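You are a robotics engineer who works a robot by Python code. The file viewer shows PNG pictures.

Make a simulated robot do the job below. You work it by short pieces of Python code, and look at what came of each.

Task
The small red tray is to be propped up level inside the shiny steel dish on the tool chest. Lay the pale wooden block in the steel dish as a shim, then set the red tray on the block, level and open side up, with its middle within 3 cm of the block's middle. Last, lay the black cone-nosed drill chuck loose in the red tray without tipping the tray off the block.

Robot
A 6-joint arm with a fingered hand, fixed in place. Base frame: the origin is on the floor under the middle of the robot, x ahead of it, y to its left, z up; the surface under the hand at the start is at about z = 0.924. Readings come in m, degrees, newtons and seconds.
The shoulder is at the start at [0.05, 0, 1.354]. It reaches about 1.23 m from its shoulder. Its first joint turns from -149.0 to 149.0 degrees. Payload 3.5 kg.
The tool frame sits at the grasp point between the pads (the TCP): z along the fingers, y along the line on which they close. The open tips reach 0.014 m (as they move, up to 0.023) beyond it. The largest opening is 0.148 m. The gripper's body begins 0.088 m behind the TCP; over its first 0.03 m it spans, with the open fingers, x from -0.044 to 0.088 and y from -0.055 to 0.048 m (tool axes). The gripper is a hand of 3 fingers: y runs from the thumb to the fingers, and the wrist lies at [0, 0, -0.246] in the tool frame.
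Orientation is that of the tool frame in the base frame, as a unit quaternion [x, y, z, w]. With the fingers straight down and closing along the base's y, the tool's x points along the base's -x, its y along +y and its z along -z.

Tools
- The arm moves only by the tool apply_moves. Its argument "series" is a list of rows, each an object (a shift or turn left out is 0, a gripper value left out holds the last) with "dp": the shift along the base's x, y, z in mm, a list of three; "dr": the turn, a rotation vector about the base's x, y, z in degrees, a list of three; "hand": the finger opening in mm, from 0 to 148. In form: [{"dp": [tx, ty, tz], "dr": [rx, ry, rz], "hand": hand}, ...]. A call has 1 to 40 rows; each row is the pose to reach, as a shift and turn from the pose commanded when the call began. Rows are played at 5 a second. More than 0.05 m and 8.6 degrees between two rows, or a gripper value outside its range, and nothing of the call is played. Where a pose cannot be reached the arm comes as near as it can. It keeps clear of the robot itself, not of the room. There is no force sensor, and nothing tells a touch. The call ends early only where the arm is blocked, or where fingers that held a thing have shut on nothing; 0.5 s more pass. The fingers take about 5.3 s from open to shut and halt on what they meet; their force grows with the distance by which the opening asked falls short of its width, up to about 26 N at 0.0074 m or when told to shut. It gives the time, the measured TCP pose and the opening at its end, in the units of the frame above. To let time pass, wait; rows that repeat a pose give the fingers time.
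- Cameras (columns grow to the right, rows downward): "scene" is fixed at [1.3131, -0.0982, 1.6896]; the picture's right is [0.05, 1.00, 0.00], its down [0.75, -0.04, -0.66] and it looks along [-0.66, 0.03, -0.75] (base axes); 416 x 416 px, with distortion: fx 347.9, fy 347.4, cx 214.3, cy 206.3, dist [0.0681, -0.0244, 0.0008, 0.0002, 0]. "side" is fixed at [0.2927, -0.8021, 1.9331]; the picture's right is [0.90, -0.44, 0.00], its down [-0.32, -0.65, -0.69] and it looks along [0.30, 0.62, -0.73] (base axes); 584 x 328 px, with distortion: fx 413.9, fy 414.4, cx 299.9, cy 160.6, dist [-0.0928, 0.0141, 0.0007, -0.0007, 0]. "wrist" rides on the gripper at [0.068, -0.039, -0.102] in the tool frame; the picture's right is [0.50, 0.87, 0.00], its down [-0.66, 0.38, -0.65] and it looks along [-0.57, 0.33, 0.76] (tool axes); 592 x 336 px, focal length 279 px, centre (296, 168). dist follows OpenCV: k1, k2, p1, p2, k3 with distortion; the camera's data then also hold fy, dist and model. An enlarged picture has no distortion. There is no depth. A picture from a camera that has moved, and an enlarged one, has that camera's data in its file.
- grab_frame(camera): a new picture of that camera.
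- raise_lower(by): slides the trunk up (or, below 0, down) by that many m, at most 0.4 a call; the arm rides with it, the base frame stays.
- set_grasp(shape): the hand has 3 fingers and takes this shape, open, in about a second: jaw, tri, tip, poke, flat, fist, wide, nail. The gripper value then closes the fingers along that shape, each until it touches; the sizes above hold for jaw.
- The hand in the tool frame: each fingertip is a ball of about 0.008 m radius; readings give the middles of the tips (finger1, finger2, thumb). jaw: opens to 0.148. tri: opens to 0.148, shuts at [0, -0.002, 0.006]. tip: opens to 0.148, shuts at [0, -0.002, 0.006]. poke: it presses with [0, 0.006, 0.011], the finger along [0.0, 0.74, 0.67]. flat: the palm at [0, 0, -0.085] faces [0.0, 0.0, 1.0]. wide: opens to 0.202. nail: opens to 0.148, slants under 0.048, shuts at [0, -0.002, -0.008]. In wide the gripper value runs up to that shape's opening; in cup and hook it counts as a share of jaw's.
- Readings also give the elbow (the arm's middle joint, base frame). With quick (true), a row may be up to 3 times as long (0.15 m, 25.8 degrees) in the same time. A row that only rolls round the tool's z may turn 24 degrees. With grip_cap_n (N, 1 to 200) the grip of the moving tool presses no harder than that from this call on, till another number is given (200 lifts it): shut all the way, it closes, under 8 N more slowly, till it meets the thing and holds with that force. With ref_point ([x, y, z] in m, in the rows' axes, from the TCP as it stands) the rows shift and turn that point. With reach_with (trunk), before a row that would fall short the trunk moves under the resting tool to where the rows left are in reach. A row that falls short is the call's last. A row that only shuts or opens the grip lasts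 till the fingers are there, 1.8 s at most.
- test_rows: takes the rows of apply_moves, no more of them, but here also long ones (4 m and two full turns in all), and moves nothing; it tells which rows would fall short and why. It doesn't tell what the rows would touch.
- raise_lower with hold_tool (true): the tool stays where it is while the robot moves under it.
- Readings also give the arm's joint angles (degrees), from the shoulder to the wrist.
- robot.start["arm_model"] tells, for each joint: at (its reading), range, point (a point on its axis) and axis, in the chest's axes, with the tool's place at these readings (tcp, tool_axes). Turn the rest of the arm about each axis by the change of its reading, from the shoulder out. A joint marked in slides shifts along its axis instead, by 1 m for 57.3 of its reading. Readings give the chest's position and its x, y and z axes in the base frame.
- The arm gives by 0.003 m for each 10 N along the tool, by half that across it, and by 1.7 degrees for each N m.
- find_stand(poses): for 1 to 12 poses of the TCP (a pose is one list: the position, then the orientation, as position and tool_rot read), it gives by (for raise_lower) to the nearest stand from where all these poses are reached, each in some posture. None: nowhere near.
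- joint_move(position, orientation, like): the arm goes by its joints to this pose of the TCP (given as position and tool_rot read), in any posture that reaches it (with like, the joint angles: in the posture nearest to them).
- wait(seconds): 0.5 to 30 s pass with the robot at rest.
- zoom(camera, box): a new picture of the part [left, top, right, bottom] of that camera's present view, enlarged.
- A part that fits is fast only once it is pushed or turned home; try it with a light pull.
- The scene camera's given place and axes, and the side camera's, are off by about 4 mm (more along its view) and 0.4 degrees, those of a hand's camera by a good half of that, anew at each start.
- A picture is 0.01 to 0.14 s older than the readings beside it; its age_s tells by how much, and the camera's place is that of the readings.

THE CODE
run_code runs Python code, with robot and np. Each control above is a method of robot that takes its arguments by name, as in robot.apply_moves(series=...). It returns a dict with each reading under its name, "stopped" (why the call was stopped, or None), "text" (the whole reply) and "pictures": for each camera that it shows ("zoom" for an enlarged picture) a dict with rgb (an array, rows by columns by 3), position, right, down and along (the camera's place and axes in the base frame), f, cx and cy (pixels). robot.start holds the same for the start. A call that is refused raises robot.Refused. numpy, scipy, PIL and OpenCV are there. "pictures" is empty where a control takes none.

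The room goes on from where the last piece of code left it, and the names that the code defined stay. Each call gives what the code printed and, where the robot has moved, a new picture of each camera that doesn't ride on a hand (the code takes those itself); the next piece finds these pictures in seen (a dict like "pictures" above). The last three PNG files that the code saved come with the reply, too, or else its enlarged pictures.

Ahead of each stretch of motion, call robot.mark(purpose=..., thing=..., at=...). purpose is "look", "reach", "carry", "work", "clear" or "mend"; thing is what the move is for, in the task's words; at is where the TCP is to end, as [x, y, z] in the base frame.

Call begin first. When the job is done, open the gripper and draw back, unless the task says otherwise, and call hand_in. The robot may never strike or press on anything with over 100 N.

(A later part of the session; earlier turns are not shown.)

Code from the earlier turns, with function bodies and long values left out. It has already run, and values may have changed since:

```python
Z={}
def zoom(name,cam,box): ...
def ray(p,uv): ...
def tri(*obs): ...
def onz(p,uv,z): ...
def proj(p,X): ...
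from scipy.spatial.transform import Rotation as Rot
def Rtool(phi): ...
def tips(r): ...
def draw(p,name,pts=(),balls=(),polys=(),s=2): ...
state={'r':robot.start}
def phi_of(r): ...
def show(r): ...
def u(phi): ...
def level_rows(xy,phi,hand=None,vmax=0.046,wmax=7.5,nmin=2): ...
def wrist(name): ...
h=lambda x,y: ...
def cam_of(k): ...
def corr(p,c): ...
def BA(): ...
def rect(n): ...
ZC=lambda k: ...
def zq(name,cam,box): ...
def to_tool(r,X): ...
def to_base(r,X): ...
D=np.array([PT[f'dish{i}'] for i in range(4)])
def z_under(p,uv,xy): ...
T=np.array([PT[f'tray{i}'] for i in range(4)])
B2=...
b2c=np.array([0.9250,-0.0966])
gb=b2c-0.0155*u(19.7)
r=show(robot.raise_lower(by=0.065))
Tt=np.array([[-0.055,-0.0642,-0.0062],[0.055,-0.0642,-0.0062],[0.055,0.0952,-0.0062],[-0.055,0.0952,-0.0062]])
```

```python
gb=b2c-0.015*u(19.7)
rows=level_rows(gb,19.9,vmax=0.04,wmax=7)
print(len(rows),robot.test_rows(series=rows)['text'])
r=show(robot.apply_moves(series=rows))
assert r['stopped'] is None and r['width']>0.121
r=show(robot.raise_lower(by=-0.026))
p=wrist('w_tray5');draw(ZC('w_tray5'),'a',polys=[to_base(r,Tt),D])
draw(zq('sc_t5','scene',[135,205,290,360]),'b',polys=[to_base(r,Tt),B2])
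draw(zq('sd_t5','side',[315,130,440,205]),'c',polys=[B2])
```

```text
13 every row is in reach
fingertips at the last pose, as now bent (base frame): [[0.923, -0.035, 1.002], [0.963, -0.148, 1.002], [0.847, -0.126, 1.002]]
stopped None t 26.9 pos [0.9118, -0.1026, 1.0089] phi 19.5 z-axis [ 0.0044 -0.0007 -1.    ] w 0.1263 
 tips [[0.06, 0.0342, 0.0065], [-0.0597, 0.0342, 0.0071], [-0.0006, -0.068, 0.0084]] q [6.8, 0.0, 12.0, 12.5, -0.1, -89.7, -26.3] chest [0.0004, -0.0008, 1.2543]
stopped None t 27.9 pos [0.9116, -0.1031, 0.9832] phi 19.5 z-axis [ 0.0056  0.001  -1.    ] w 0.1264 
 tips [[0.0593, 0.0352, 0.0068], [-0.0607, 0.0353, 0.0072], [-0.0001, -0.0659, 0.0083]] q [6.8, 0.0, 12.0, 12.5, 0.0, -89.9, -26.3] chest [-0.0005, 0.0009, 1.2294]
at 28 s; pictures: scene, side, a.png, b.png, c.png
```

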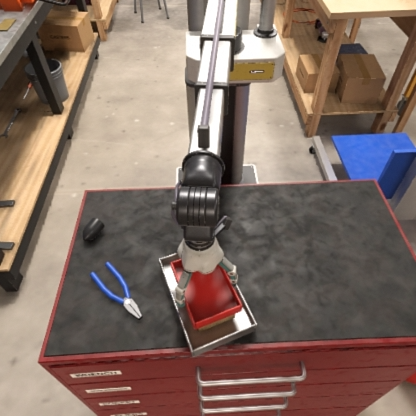

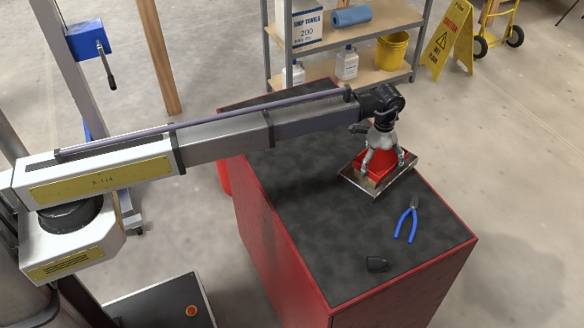

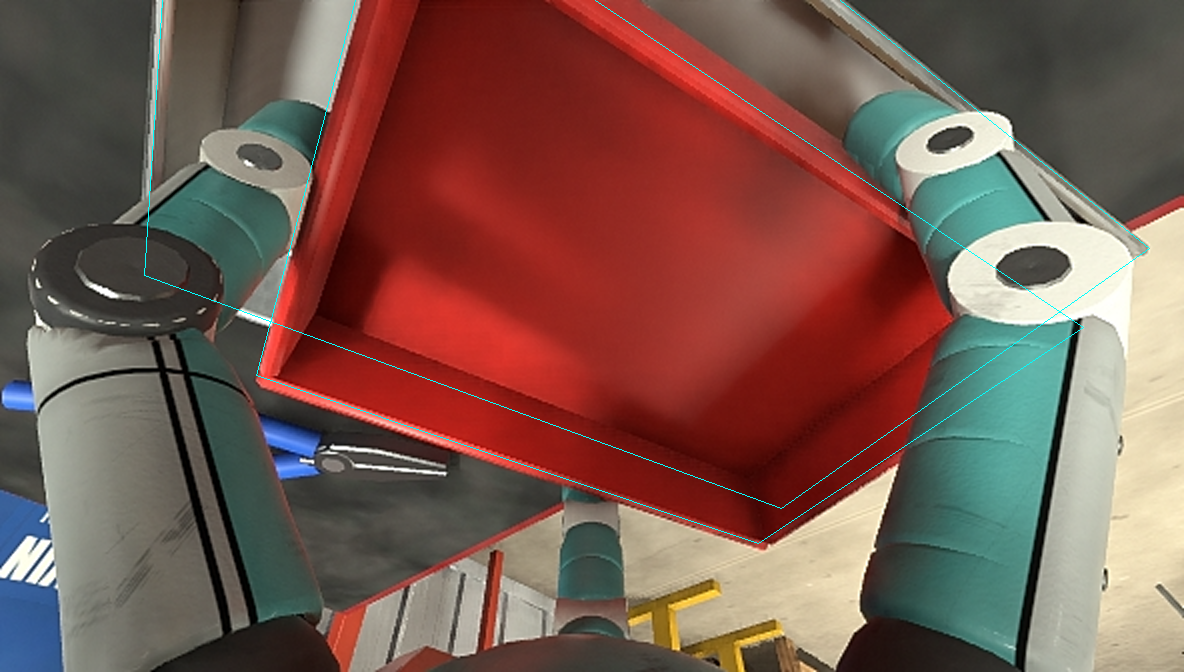

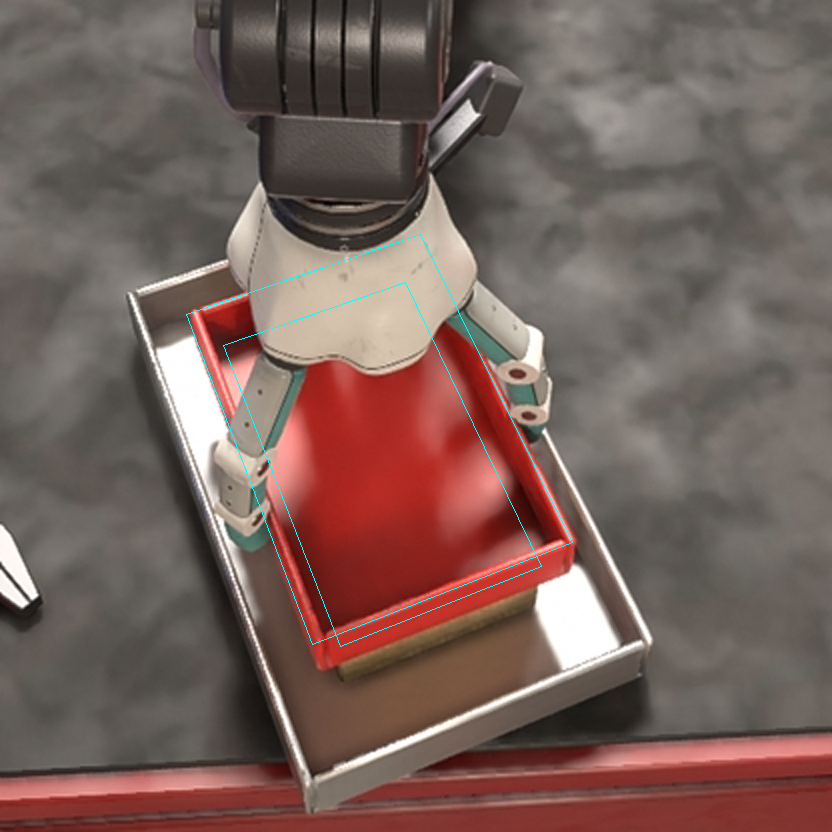

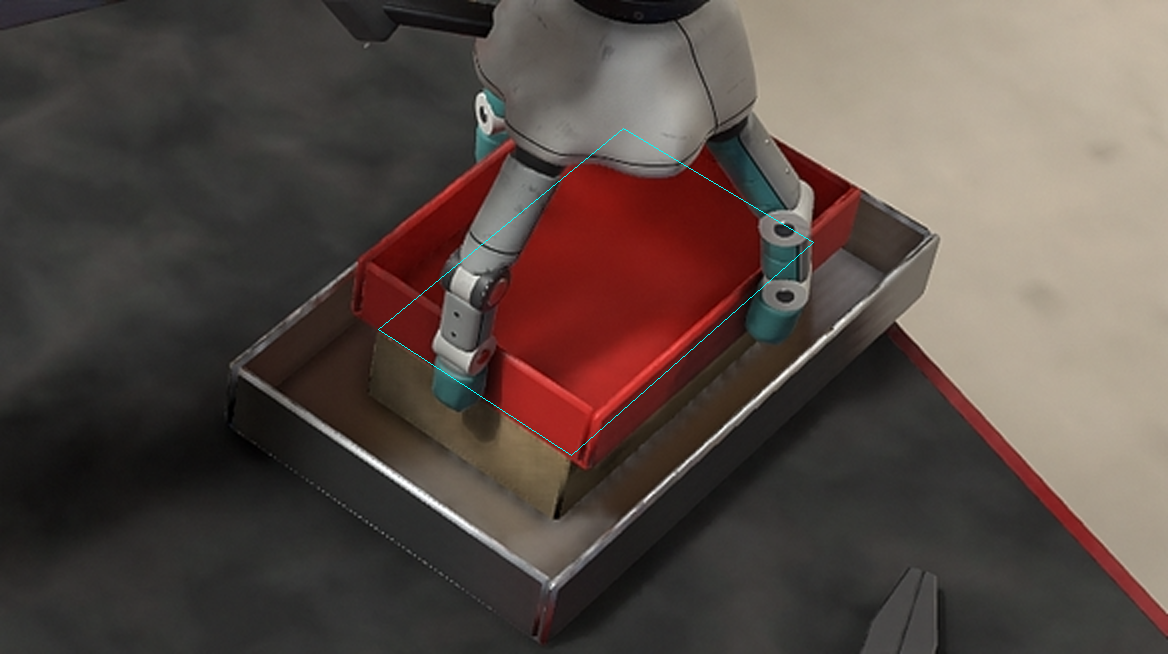

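```python
for a,b in [((193,310),(597,414)),((318,641),(860,192))]:
    print('tray rim',tri((ZC('sc_t5'),h(*a)),(ZC('sd_t5'),h(*b))))
tp=tri((ZC('sc_t5'),h(193,310)),(ZC('sd_t5'),h(597,414)))[0];print('tray bottom',z_under(ZC('sd_t5'),h(586,469),tp[:2]))
pa=zq('sc_c2','scene',[65,200,125,260]);pb=zq('sd_c2','side',[340,243,415,285])
nose,e=tri((pa,(131,273)),(pb,(382,158)));print(nose,e)
rear=onz(pb,(211,159),nose[2]);print(rear)
ax=nose-rear;L=np.linalg.norm(ax);ax/=L;print(L,np.degrees(np.arctan2(ax[1],ax[0])))
dia=119/pb['f']*((rear-pb['position'])@pb['along']);print(dia)
def chuck_rings(rear,ang,R=0.021,Lc=0.035,L=0.064):
    a=np.r_[u(ang),0];b=np.r_[u(ang+90),0];c=np.array([0,0,1.]);th=np.linspace(0,2*np.pi,24,endpoint=False)
    return [np.array([rear+a*s+rr*(np.cos(t)*b+np.sin(t)*c) for t in th]) for s,rr in [(0,R),(Lc,R),(L,0.004)]]
ang=np.degrees(np.arctan2(ax[1],ax[0]))
draw(pa,'a',polys=chuck_rings(rear,ang,L=L));draw(pb,'b',polys=chuck_rings(rear,ang,L=L))
```

```text
tray rim (array([ 0.8708, -0.172 ,  0.9949]), [0.001, 0.001])
tray rim (array([ 1.0197, -0.1204,  0.9933]), [0.0003, 0.0003])
tray bottom [ 0.8704 -0.1717  0.9659]
[ 0.7584 -0.4066  0.9425] [0.0005, 0.0005]
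[ 0.7037 -0.3811  0.9425]
0.0604013492593652 -24.916165551524838
0.042199015352454024
at 28 s; pictures: a.png, b.png
```

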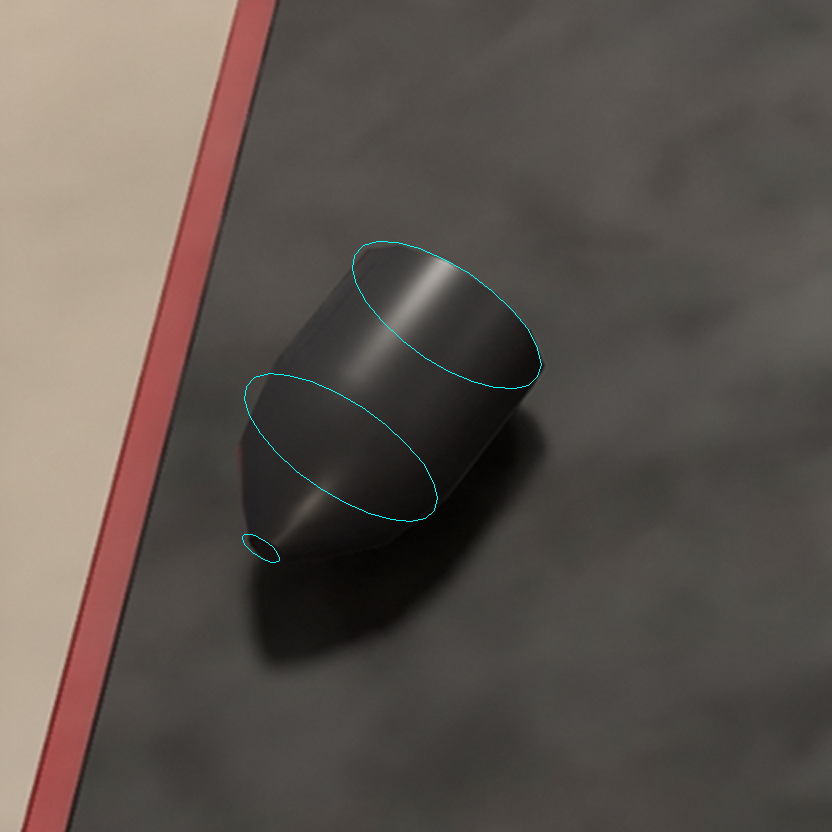

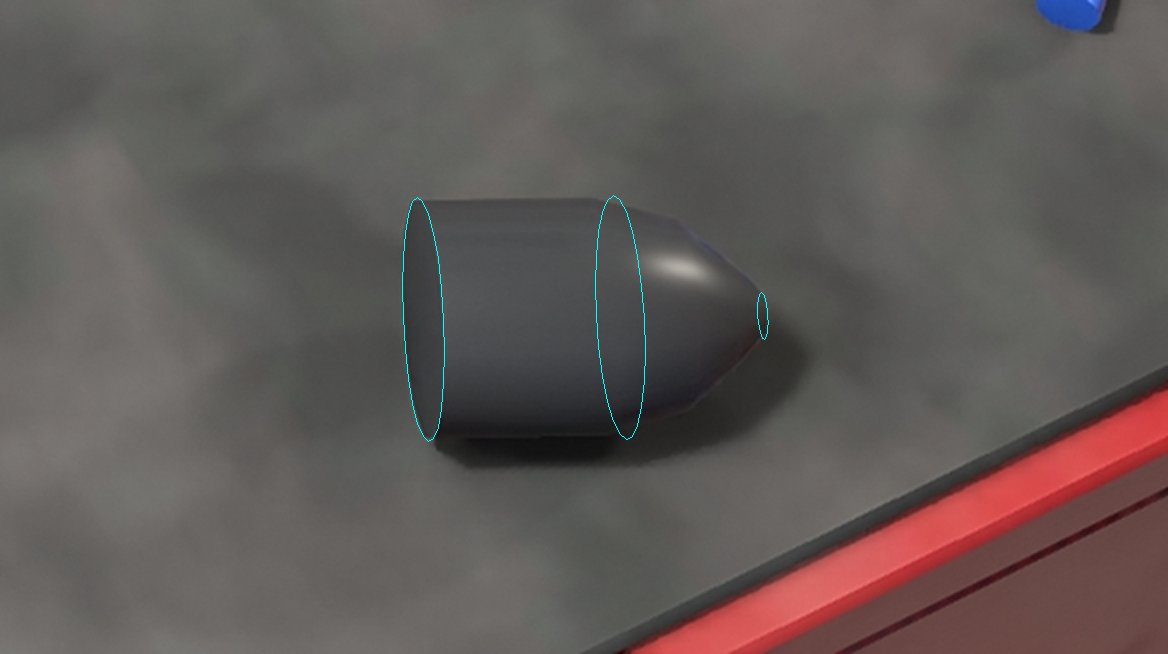

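```python
r=show(robot.raise_lower(by=-0.0025))
P=r['position']
robot.mark(purpose='clear',thing='small red tray',at=[P[0],P[1],1.03])
r=show(robot.apply_moves(series=[{'hand':145}]))
assert r['width']>0.14
r=show(robot.raise_lower(by=0.05))
gc=rear[:2]+0.0235*u(ang)
rows=level_rows(gc,ang,hand=78)
print(gc,len(rows),robot.test_rows(series=rows)['text'])
robot.mark(purpose='reach',thing='black cone-nosed drill chuck',at=[float(gc[0]),float(gc[1]),0.9455])
r=show(robot.apply_moves(series=rows))
p=wrist('w_ch1');draw(ZC('w_ch1'),'a',polys=chuck_rings(rear,ang,L=L))
draw(zq('sc_t6','scene',[145,230,275,360]),'b')
draw(zq('sd_t6','side',[315,130,440,205]),'c')
```

```text
stopped None t 28.4 pos [0.9098, -0.1037, 0.9829] phi 19.5 z-axis [ 0.0056  0.001  -1.    ] w 0.1263 
 tips [[0.0602, 0.0343, 0.0069], [-0.0607, 0.0353, 0.0072], [-0.0003, -0.065, 0.0085]] q [6.8, 0.0, 12.0, 12.5, 0.0, -89.8, -26.3] chest [-0.0021, 0.0006, 1.2277]
stopped None t 29.9 pos [0.912, -0.103, 0.9799] phi 19.5 z-axis [ 0.0005 -0.0028 -1.    ] w 0.145 
 tips [[0.0695, 0.0398, 0.0064], [-0.0703, 0.0392, 0.0056], [0.0, -0.0799, 0.0053]] q [6.8, 0.0, 12.0, 12.5, -0.1, -90.0, -26.3] chest [0.0005, 0.0005, 1.2254]
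stopped None t 31.1 pos [0.9112, -0.1019, 1.0302] phi 19.5 z-axis [ 0.0005 -0.0028 -1.    ] w 0.1449 
 tips [[0.0701, 0.04, 0.0063], [-0.0703, 0.0392, 0.0056], [0.0, -0.0799, 0.0053]] q [6.8, 0.0, 12.0, 12.5, -0.1, -90.0, -26.3] chest [0.0006, -0.0005, 1.2761]
[ 0.725 -0.391] 12 every row is in reach
fingertips at the last pose, as now bent (base frame): [[0.79, -0.345, 1.024], [0.732, -0.472, 1.024], [0.652, -0.358, 1.024]]
stopped None t 33.9 pos [0.7255, -0.3911, 1.03] phi -25.0 z-axis [ 0.0034  0.0022 -1.    ] w 0.0774 
 tips [[0.0398, 0.0229, 0.0058], [-0.0399, 0.0231, 0.0054], [0.0004, -0.0479, 0.0058]] q [30.2, 0.0, 9.5, 10.0, 0.3, -89.9, -5.3] chest [0.0005, -0.0005, 1.276]
at 34 s; pictures: scene, side, a.png, b.png, c.png
```

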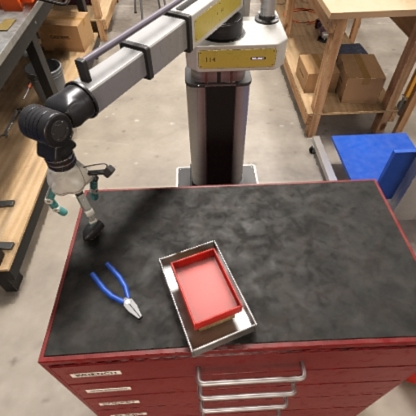

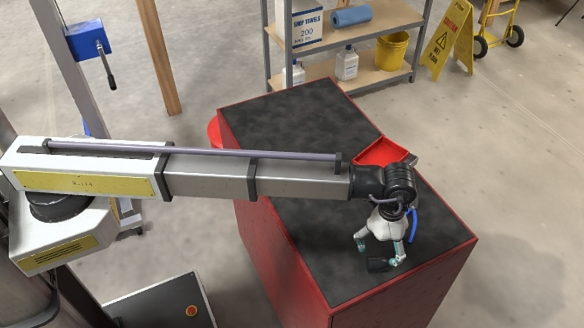

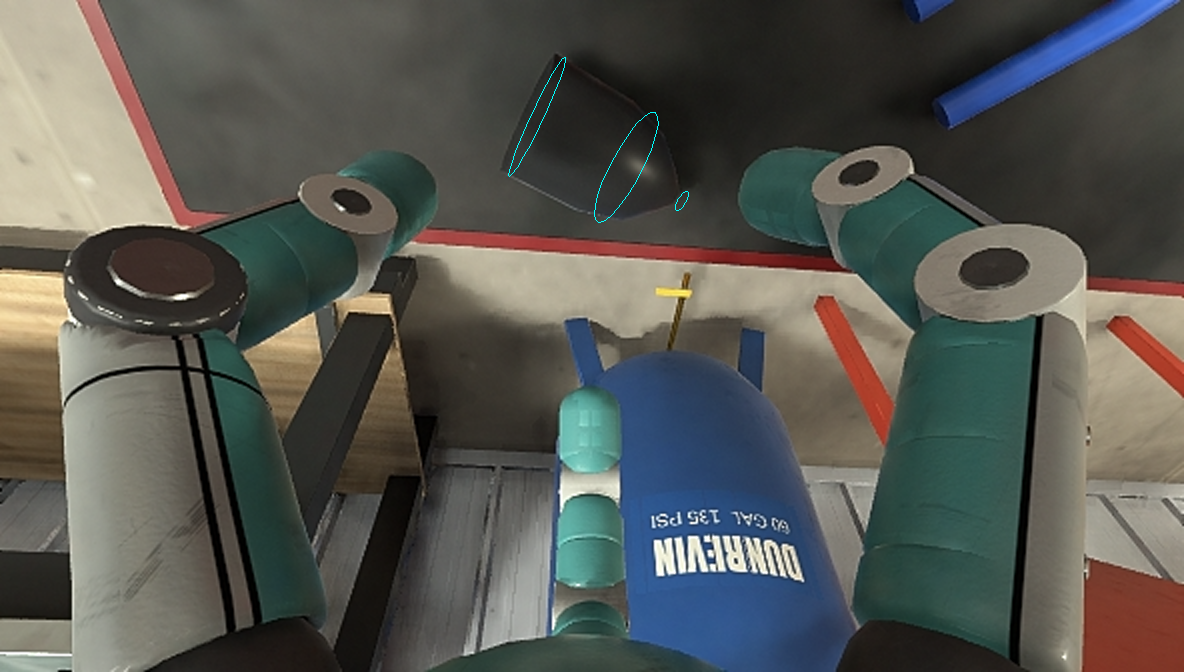

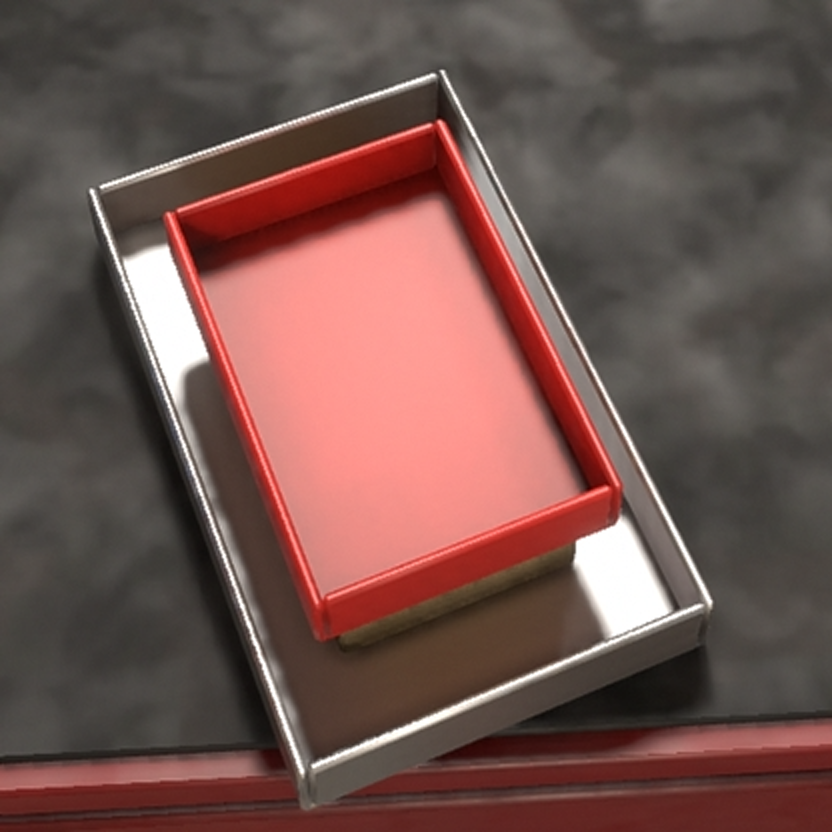

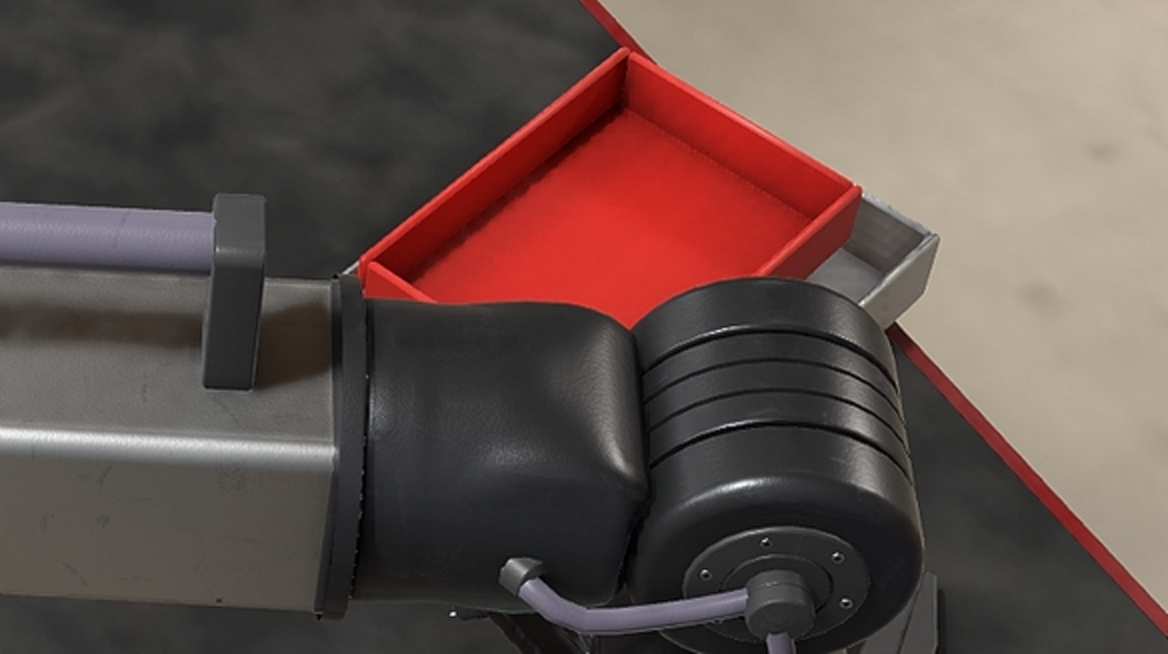

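```python
T2=np.array([tri((ZC('sc_t6'),h(*a)),(ZC('sd_t6'),h(*b)))[0] for a,b in [((443,120),(360,261)),((621,486),(625,48)),((316,605),(860,190))]])
print(T2,(T2[0]+T2[2])/2)
ti=onz(ZC('sd_t6'),h(628,57),T2[1][2]);print('tray floor',z_under(ZC('sd_t6'),h(624,107),ti[:2]))
r=show(robot.raise_lower(by=0.9458-1.0301))
p=wrist('w_ch2');draw(ZC('w_ch2'),'a',polys=chuck_rings(rear,ang,L=L))
draw(zq('sc_c3','scene',[55,185,135,265]),'b',balls=tips(r))
draw(zq('sd_c3','side',[325,225,435,290]),'c',balls=tips(r))
```

```text
[[ 0.835  -0.0704  0.9923]
 [ 0.9842 -0.0183  0.9937]
 [ 1.0201 -0.1199  0.9937]] [ 0.9275 -0.0952  0.993 ]
tray floor [ 0.984  -0.0239  0.9677]
stopped None t 35.4 pos [0.7254, -0.3929, 0.9459] phi -25.0 z-axis [ 0.0034  0.0022 -1.    ] w 0.0774 
 tips [[0.041, 0.0229, 0.0058], [-0.0399, 0.0231, 0.0054], [0.0004, -0.0479, 0.0058]] q [30.2, 0.0, 9.5, 10.0, 0.2, -89.9, -5.3] chest [0.0002, -0.0005, 1.1904]
at 35 s; pictures: scene, side, a.png, b.png, c.png
```

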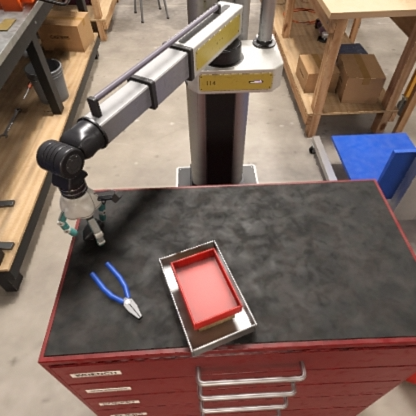

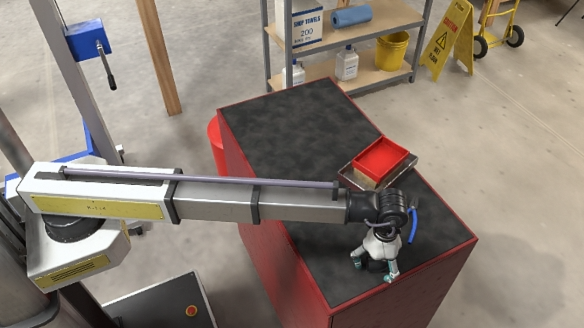

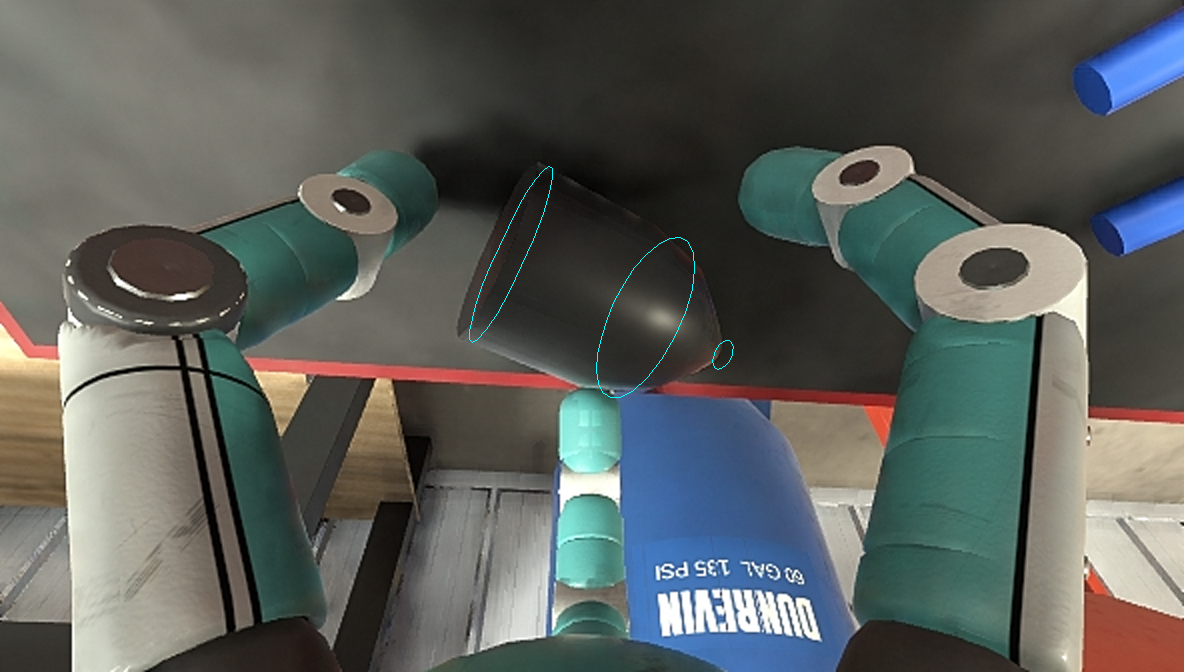

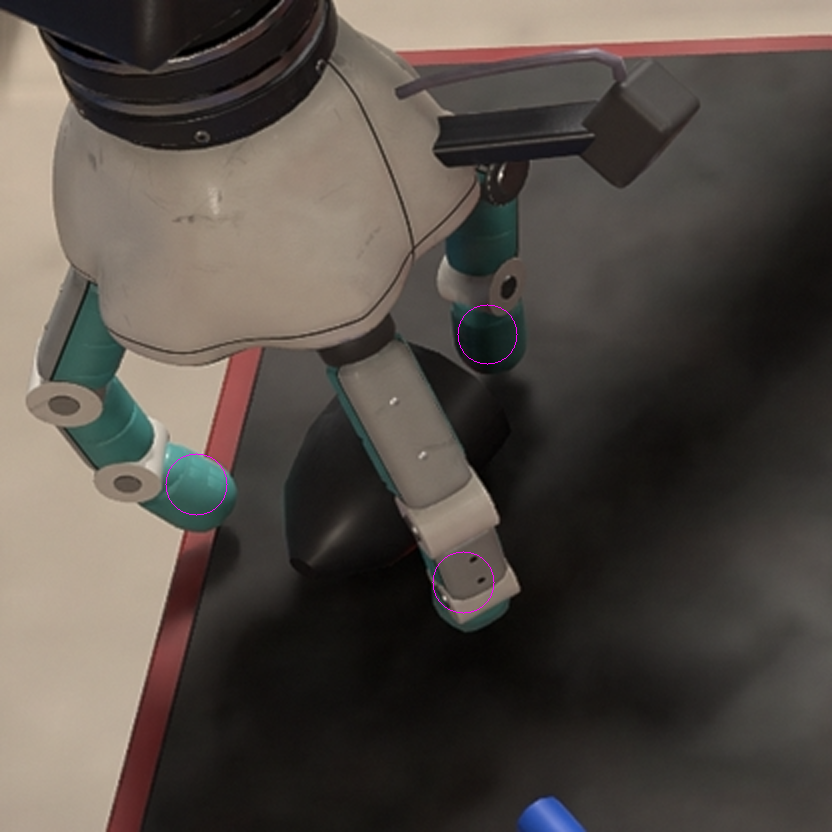

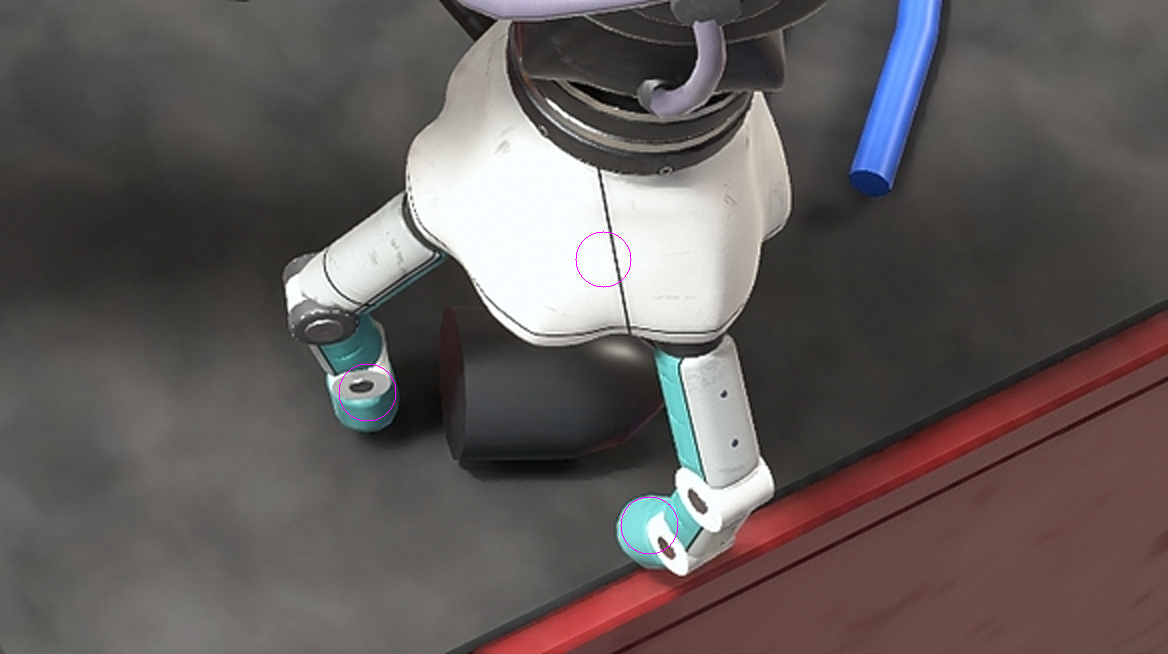

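```python
r=show(robot.apply_moves(series=[{'dp':[-1.6,1.4,0],'hand':72},{'dp':[-3.1,2.8,0],'hand':66},{'dp':[-3.1,2.8,0],'hand':34}],grip_cap_n=20))
r_gc=r
p=wrist('w_ch3');draw(ZC('w_ch3'),'a',polys=chuck_rings(rear,ang,L=L))
draw(zq('sc_c4','scene',[55,185,135,265]),'b',balls=tips(r))
draw(zq('sd_c4','side',[325,225,435,290]),'c',balls=tips(r))
```

```text
stopped None t 37.2 pos [0.7221, -0.3888, 0.9454] phi -25.0 z-axis [ 0.0034  0.0022 -1.    ] w 0.0422 
 tips [[0.0242, 0.0134, 0.005], [-0.0232, 0.0119, 0.0049], [0.0003, -0.0255, 0.0049]] q [30.2, 0.0, 9.4, 9.8, 0.2, -89.9, -5.3] chest [0.0004, -0.0006, 1.1909]
at 37 s; pictures: scene, side, a.png, b.png, c.png
```

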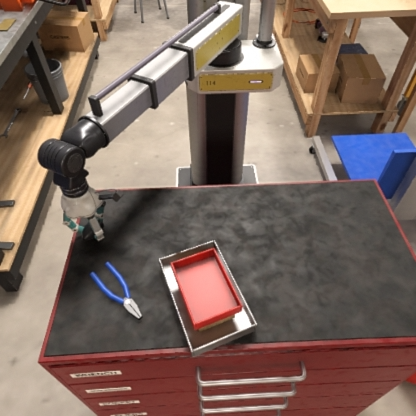

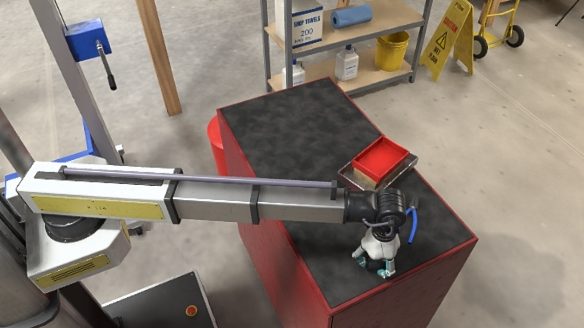

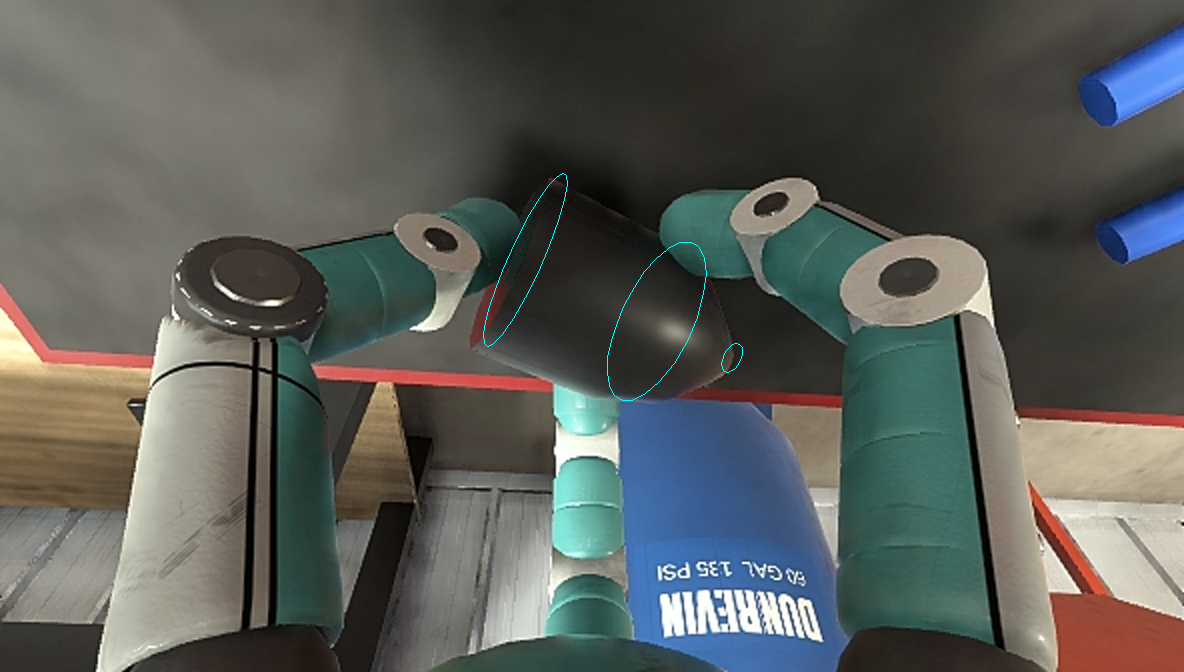

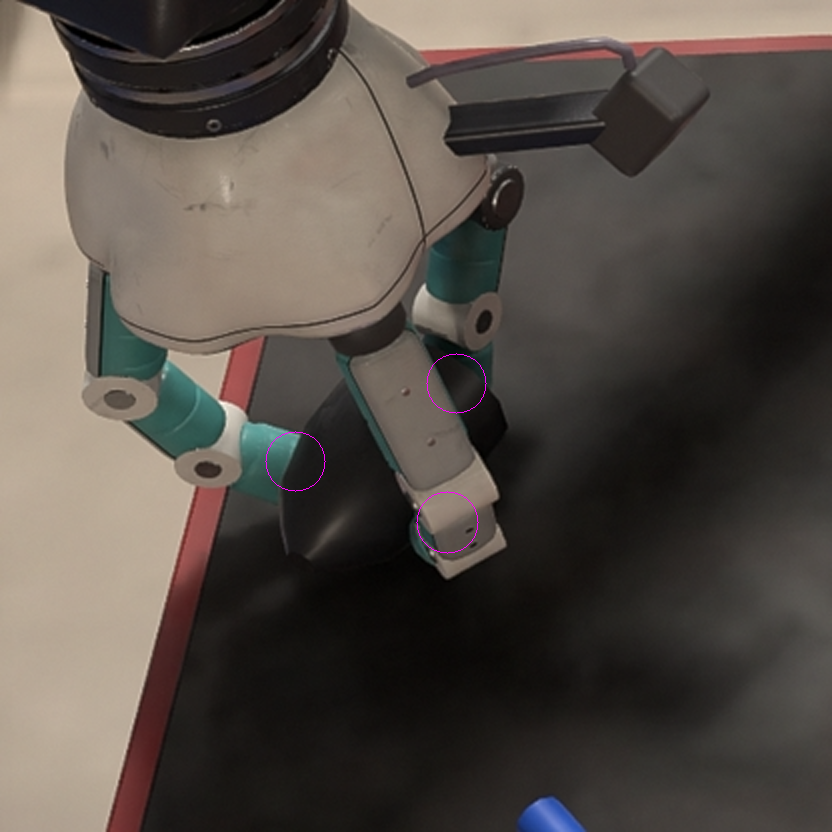

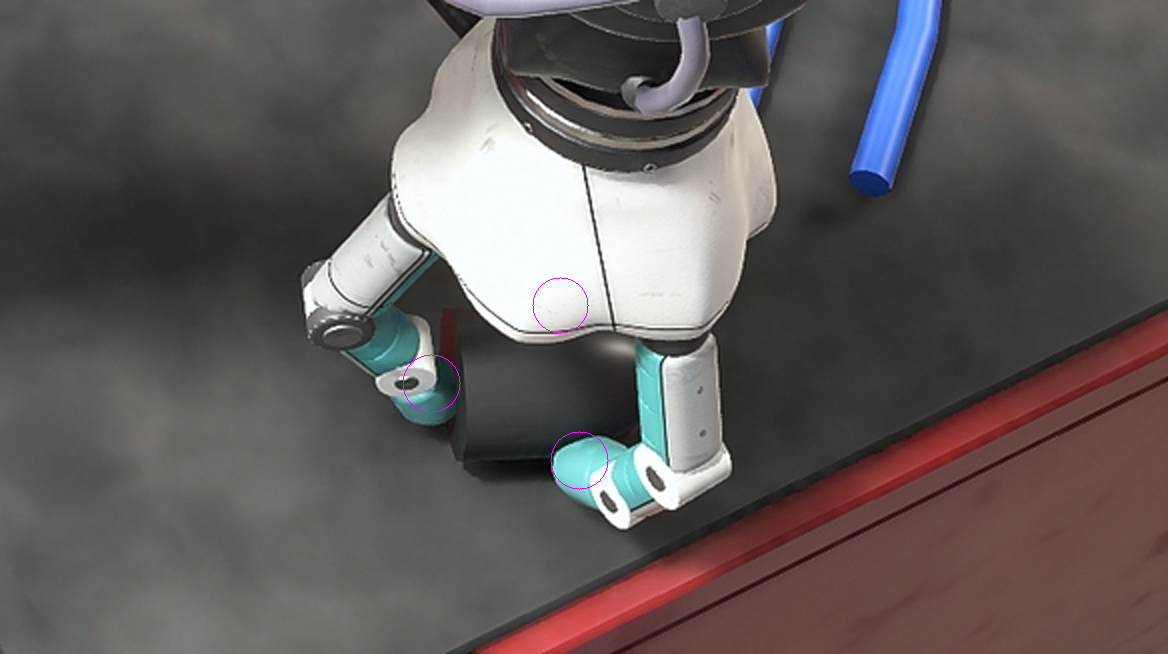

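```python
gch=np.array([0.9258,-0.0965])-0.003*u(19.7)
robot.mark(purpose='carry',thing='black cone-nosed drill chuck',at=[float(gch[0]),float(gch[1]),0.988])
r=show(robot.raise_lower(by=0.096))
rings_t=[to_tool(r_gc,x) for x in chuck_rings(rear,ang,L=L)]
p=wrist('w_ch4');draw(ZC('w_ch4'),'a',polys=[to_base(r,x) for x in rings_t])
draw(zq('sc_c5','scene',[40,160,130,250]),'b',polys=[to_base(r,x) for x in rings_t])
```

```text
stopped None t 38.9 pos [0.7223, -0.3893, 1.0414] phi -25.0 z-axis [ 0.0034  0.0022 -1.    ] w 0.0422 
 tips [[0.0242, 0.0134, 0.005], [-0.0222, 0.0118, 0.0048], [-0.0003, -0.026, 0.0046]] q [30.1, 0.0, 9.4, 9.9, 0.2, -89.9, -5.2] chest [0.001, 0.0002, 1.2864]
at 39 s; pictures: scene, side, a.png, b.png
```

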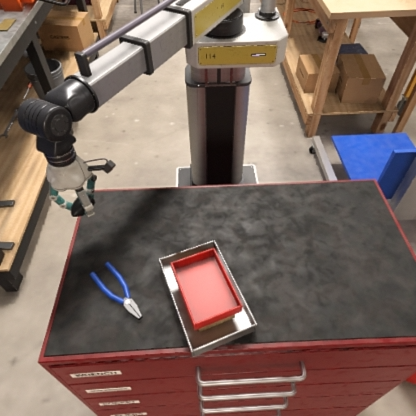

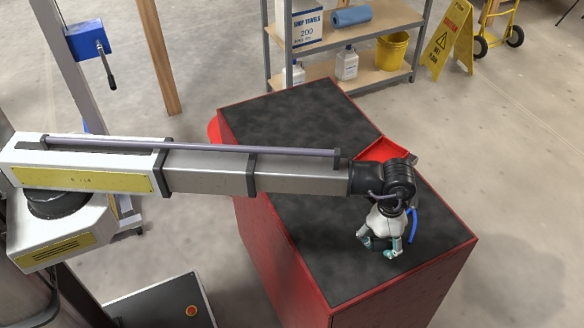

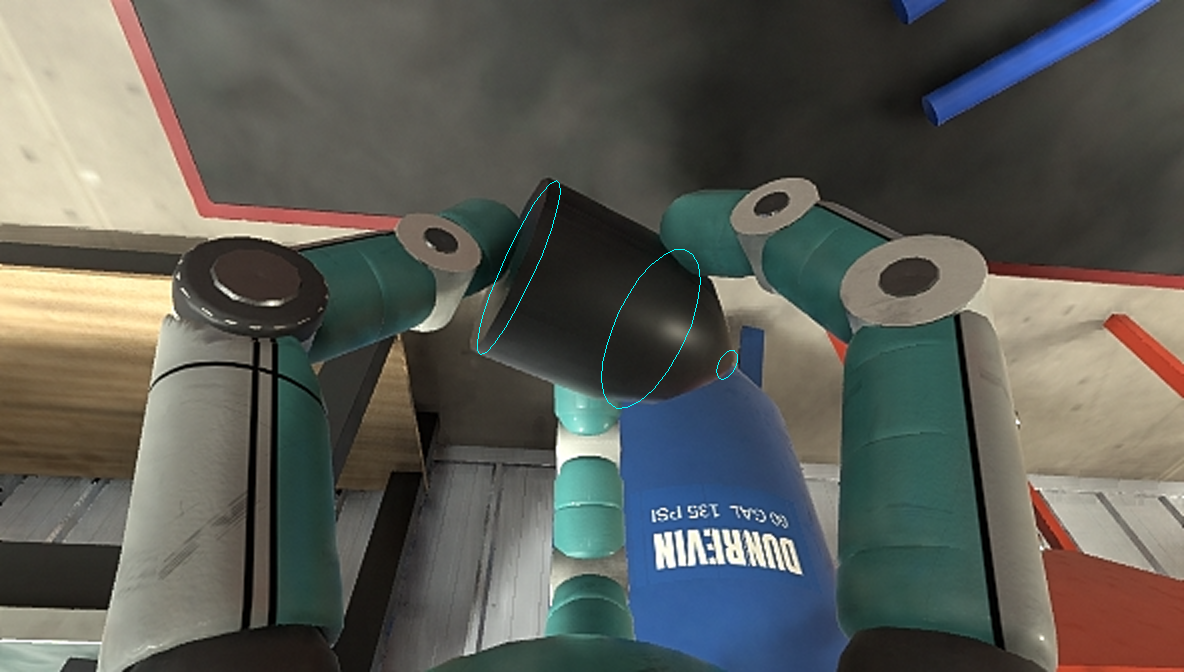

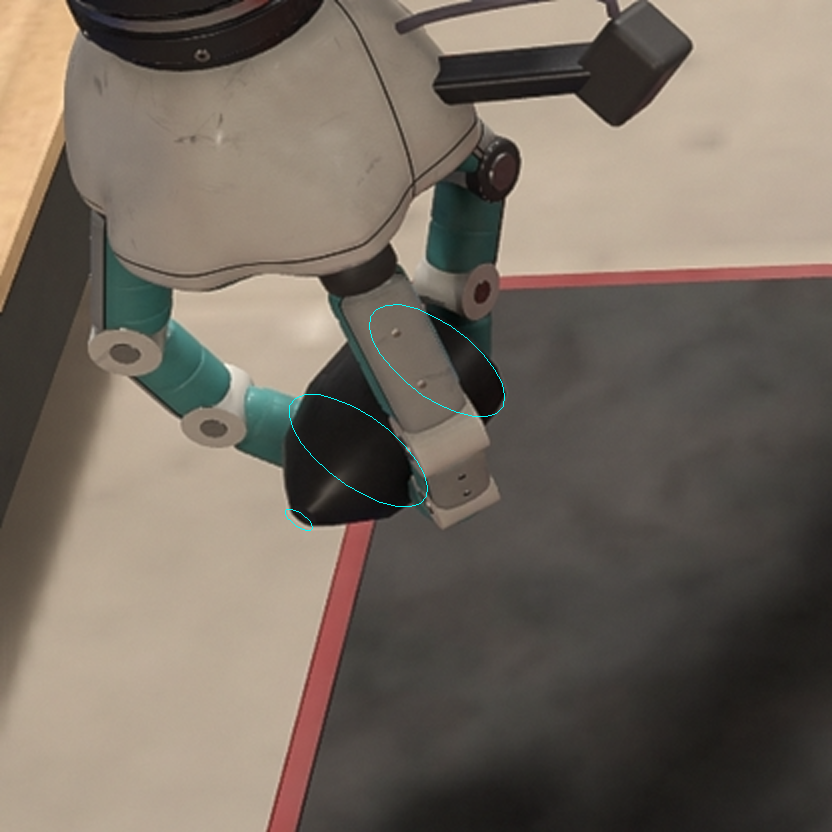

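```python
def on_finger1(k,r,uv,off=0.010):
    o,d=ray(ZC(k),h(*uv));R=Rot.from_quat(r['tool_rot']).inv();o=to_tool(r,o);d=R.apply(d)
    n=np.array([0.5,-0.866,0]);t=(off-o@n)/(d@n);X=o+t*d;return np.array([X@np.array([0.866,0.5,0]),X[2]])
for nm,uv in [('42 dist',(769,203)),('42 dist outer',(817,192)),('42 mid',(908,276)),('78 dist',(857,172)),('78 outer',(913,163)),('78 mid',(993,268))]:
    print(nm,on_finger1('w_ch4',state['r'],uv))
rows=level_rows(gch,19.6,vmax=0.038,wmax=7)
print(len(rows),robot.test_rows(series=rows)['text'])
r=show(robot.apply_moves(series=rows))
T2f=np.array([T2[0],T2[1],T2[2],T2[0]+T2[2]-T2[1]])
p=wrist('w_ch5');draw(ZC('w_ch5'),'a',polys=[to_base(r,x) for x in rings_t]+[T2f])
draw(zq('sc_c6','scene',[135,195,290,350]),'b',pts=[np.r_[r['position'][:2],0.967]])
draw(zq('sd_c6','side',[300,100,470,205]),'c',pts=[np.r_[r['position'][:2],0.967]])
```

```text
42 dist [ 0.0431 -0.0067]
42 dist outer [ 0.0511 -0.0101]
42 mid [ 0.0547 -0.0387]
78 dist [ 0.0582 -0.0096]
78 outer [ 0.0655 -0.0142]
78 mid [ 0.0632 -0.043 ]
14 every row is in reach
fingertips at the last pose, as now bent (base frame): [[0.927, -0.07, 1.037], [0.941, -0.114, 1.037], [0.898, -0.106, 1.038]]
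stopped None t 42.1 pos [0.9236, -0.0962, 1.0431] phi 19.5 z-axis [ 0.0016 -0.0012 -1.    ] w 0.042 
 tips [[0.0242, 0.0134, 0.005], [-0.0224, 0.0135, 0.0046], [-0.0003, -0.026, 0.0046]] q [6.3, 0.0, 12.4, 12.8, -0.1, -90.0, -25.9] chest [0.0001, 0.0003, 1.2884]
at 42 s; pictures: scene, side, a.png, b.png, c.png
```

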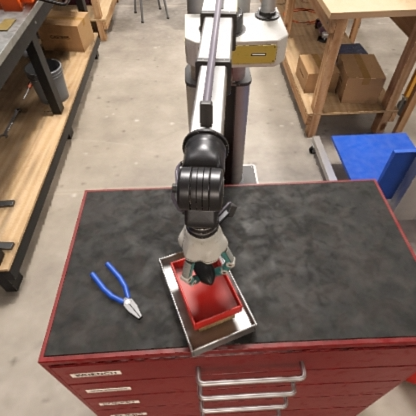

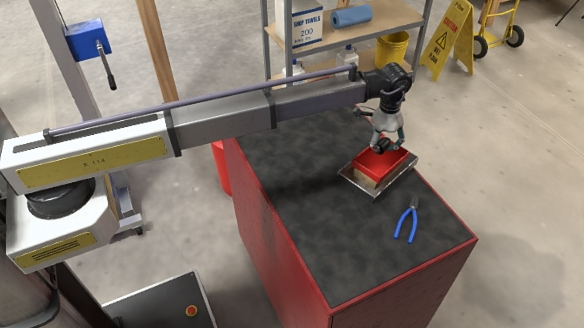

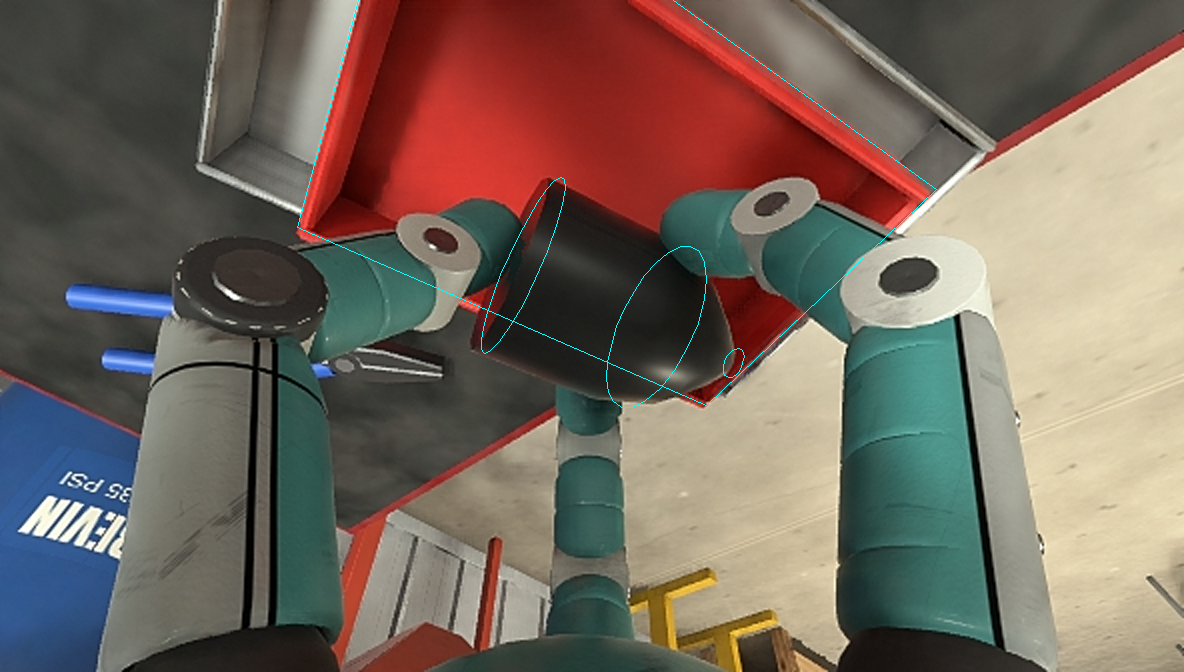

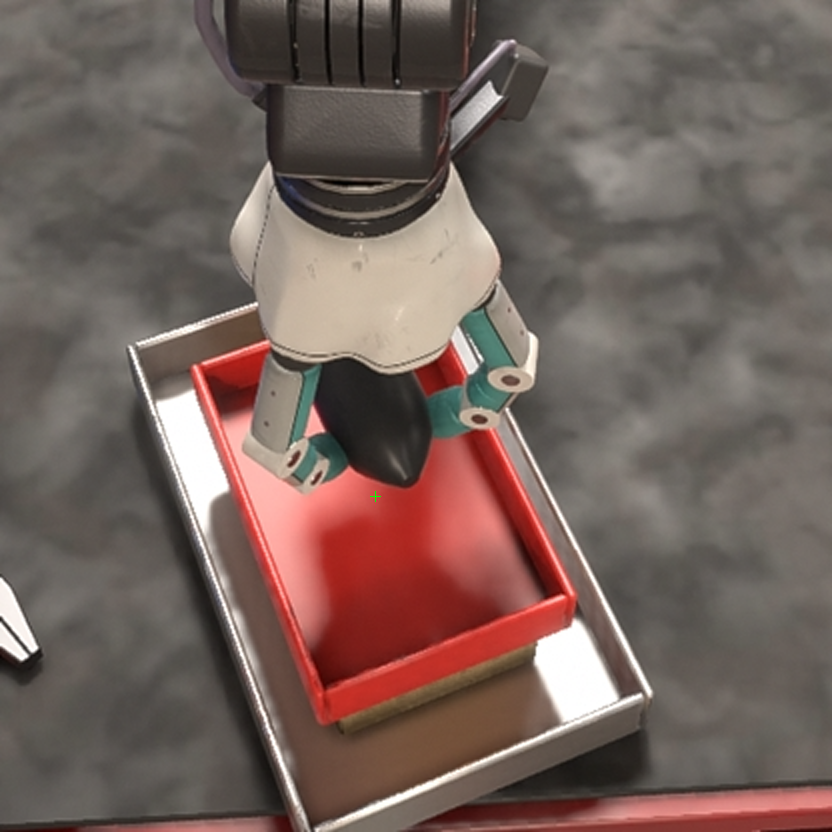

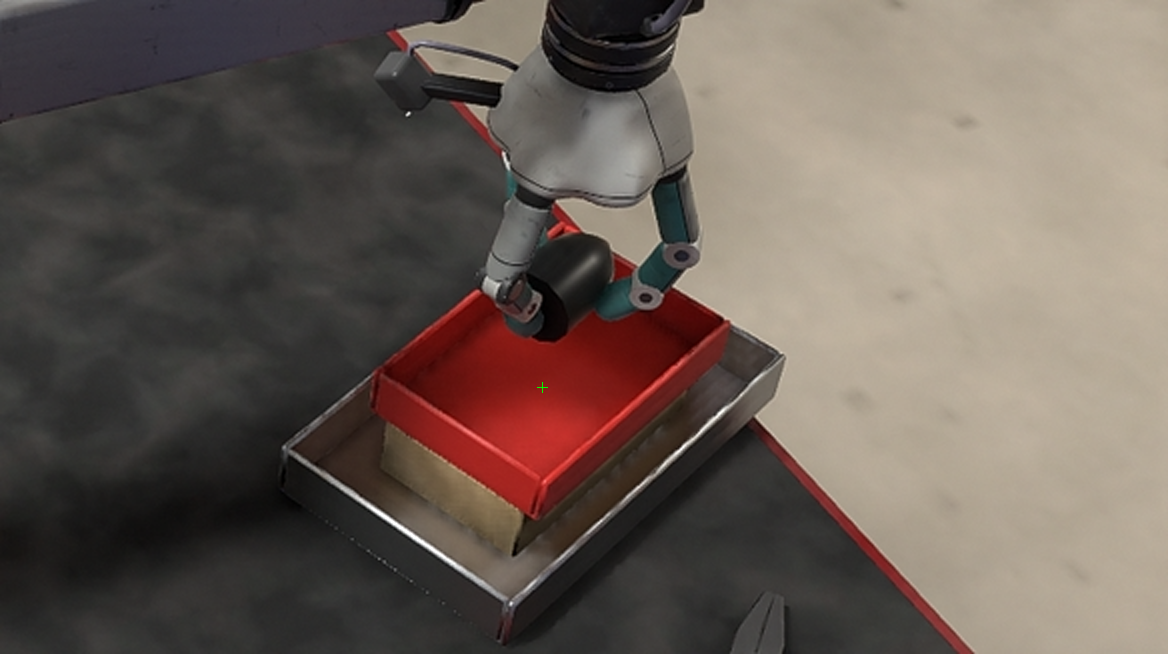

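```python
for z in [0.990,0.993]:
    for nm,uv in [('near outer',(669,0)),('near outer2',(930,191)),('near inner',(645,0)),('far corner rear',(299,237)),('far corner front',(706,408))]:
        print(z,nm,to_tool(state['r'],onz(ZC('w_ch5'),h(*uv),z)))
print(to_tool(state['r'],T2f))
print(to_tool(state['r'],Z['w_ch5']['position']))
```

```text
0.99 near outer [ 0.053  -0.0113  0.053 ]
0.99 near outer2 [0.0516 0.0852 0.0531]
0.99 near inner [ 0.0501 -0.0162  0.053 ]
0.99 far corner rear [-0.0591 -0.0744  0.0531]
0.99 far corner front [-0.0592  0.0873  0.0533]
0.993 near outer [ 0.0532 -0.0118  0.05  ]
0.993 near outer2 [0.0519 0.0827 0.0501]
0.993 near inner [ 0.0504 -0.0167  0.05  ]
0.993 far corner rear [-0.0566 -0.0737  0.0501]
0.993 far corner front [-0.0568  0.0847  0.0503]
[[ 0.054  -0.075   0.0506]
 [ 0.0532  0.0831  0.0494]
 [-0.0546  0.0829  0.0496]
 [-0.0538 -0.0751  0.0508]]
[ 0.0663 -0.0398 -0.1014]
at 42 s; pictures: none, as the robot has not moved
```

```python
r=show(robot.raise_lower(by=-0.0535))
p=wrist('w_ch6');draw(ZC('w_ch6'),'a',polys=[T2f])
draw(zq('sc_c7','scene',[145,230,275,360]),'b',polys=[T2f])
draw(zq('sd_c7','side',[315,130,440,205]),'c',polys=[T2f])
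```

```text
stopped None t 43.3 pos [0.9225, -0.0961, 0.9896] phi 19.5 z-axis [ 0.0005 -0.0028 -1.    ] w 0.0427 
 tips [[0.0235, 0.0137, 0.0059], [-0.0224, 0.0135, 0.0046], [0.0004, -0.0243, 0.0035]] q [6.3, 0.0, 12.4, 12.8, -0.1, -90.1, -25.8] chest [0.0003, -0.0009, 1.2341]
at 43 s; pictures: scene, side, a.png, b.png, c.png
```

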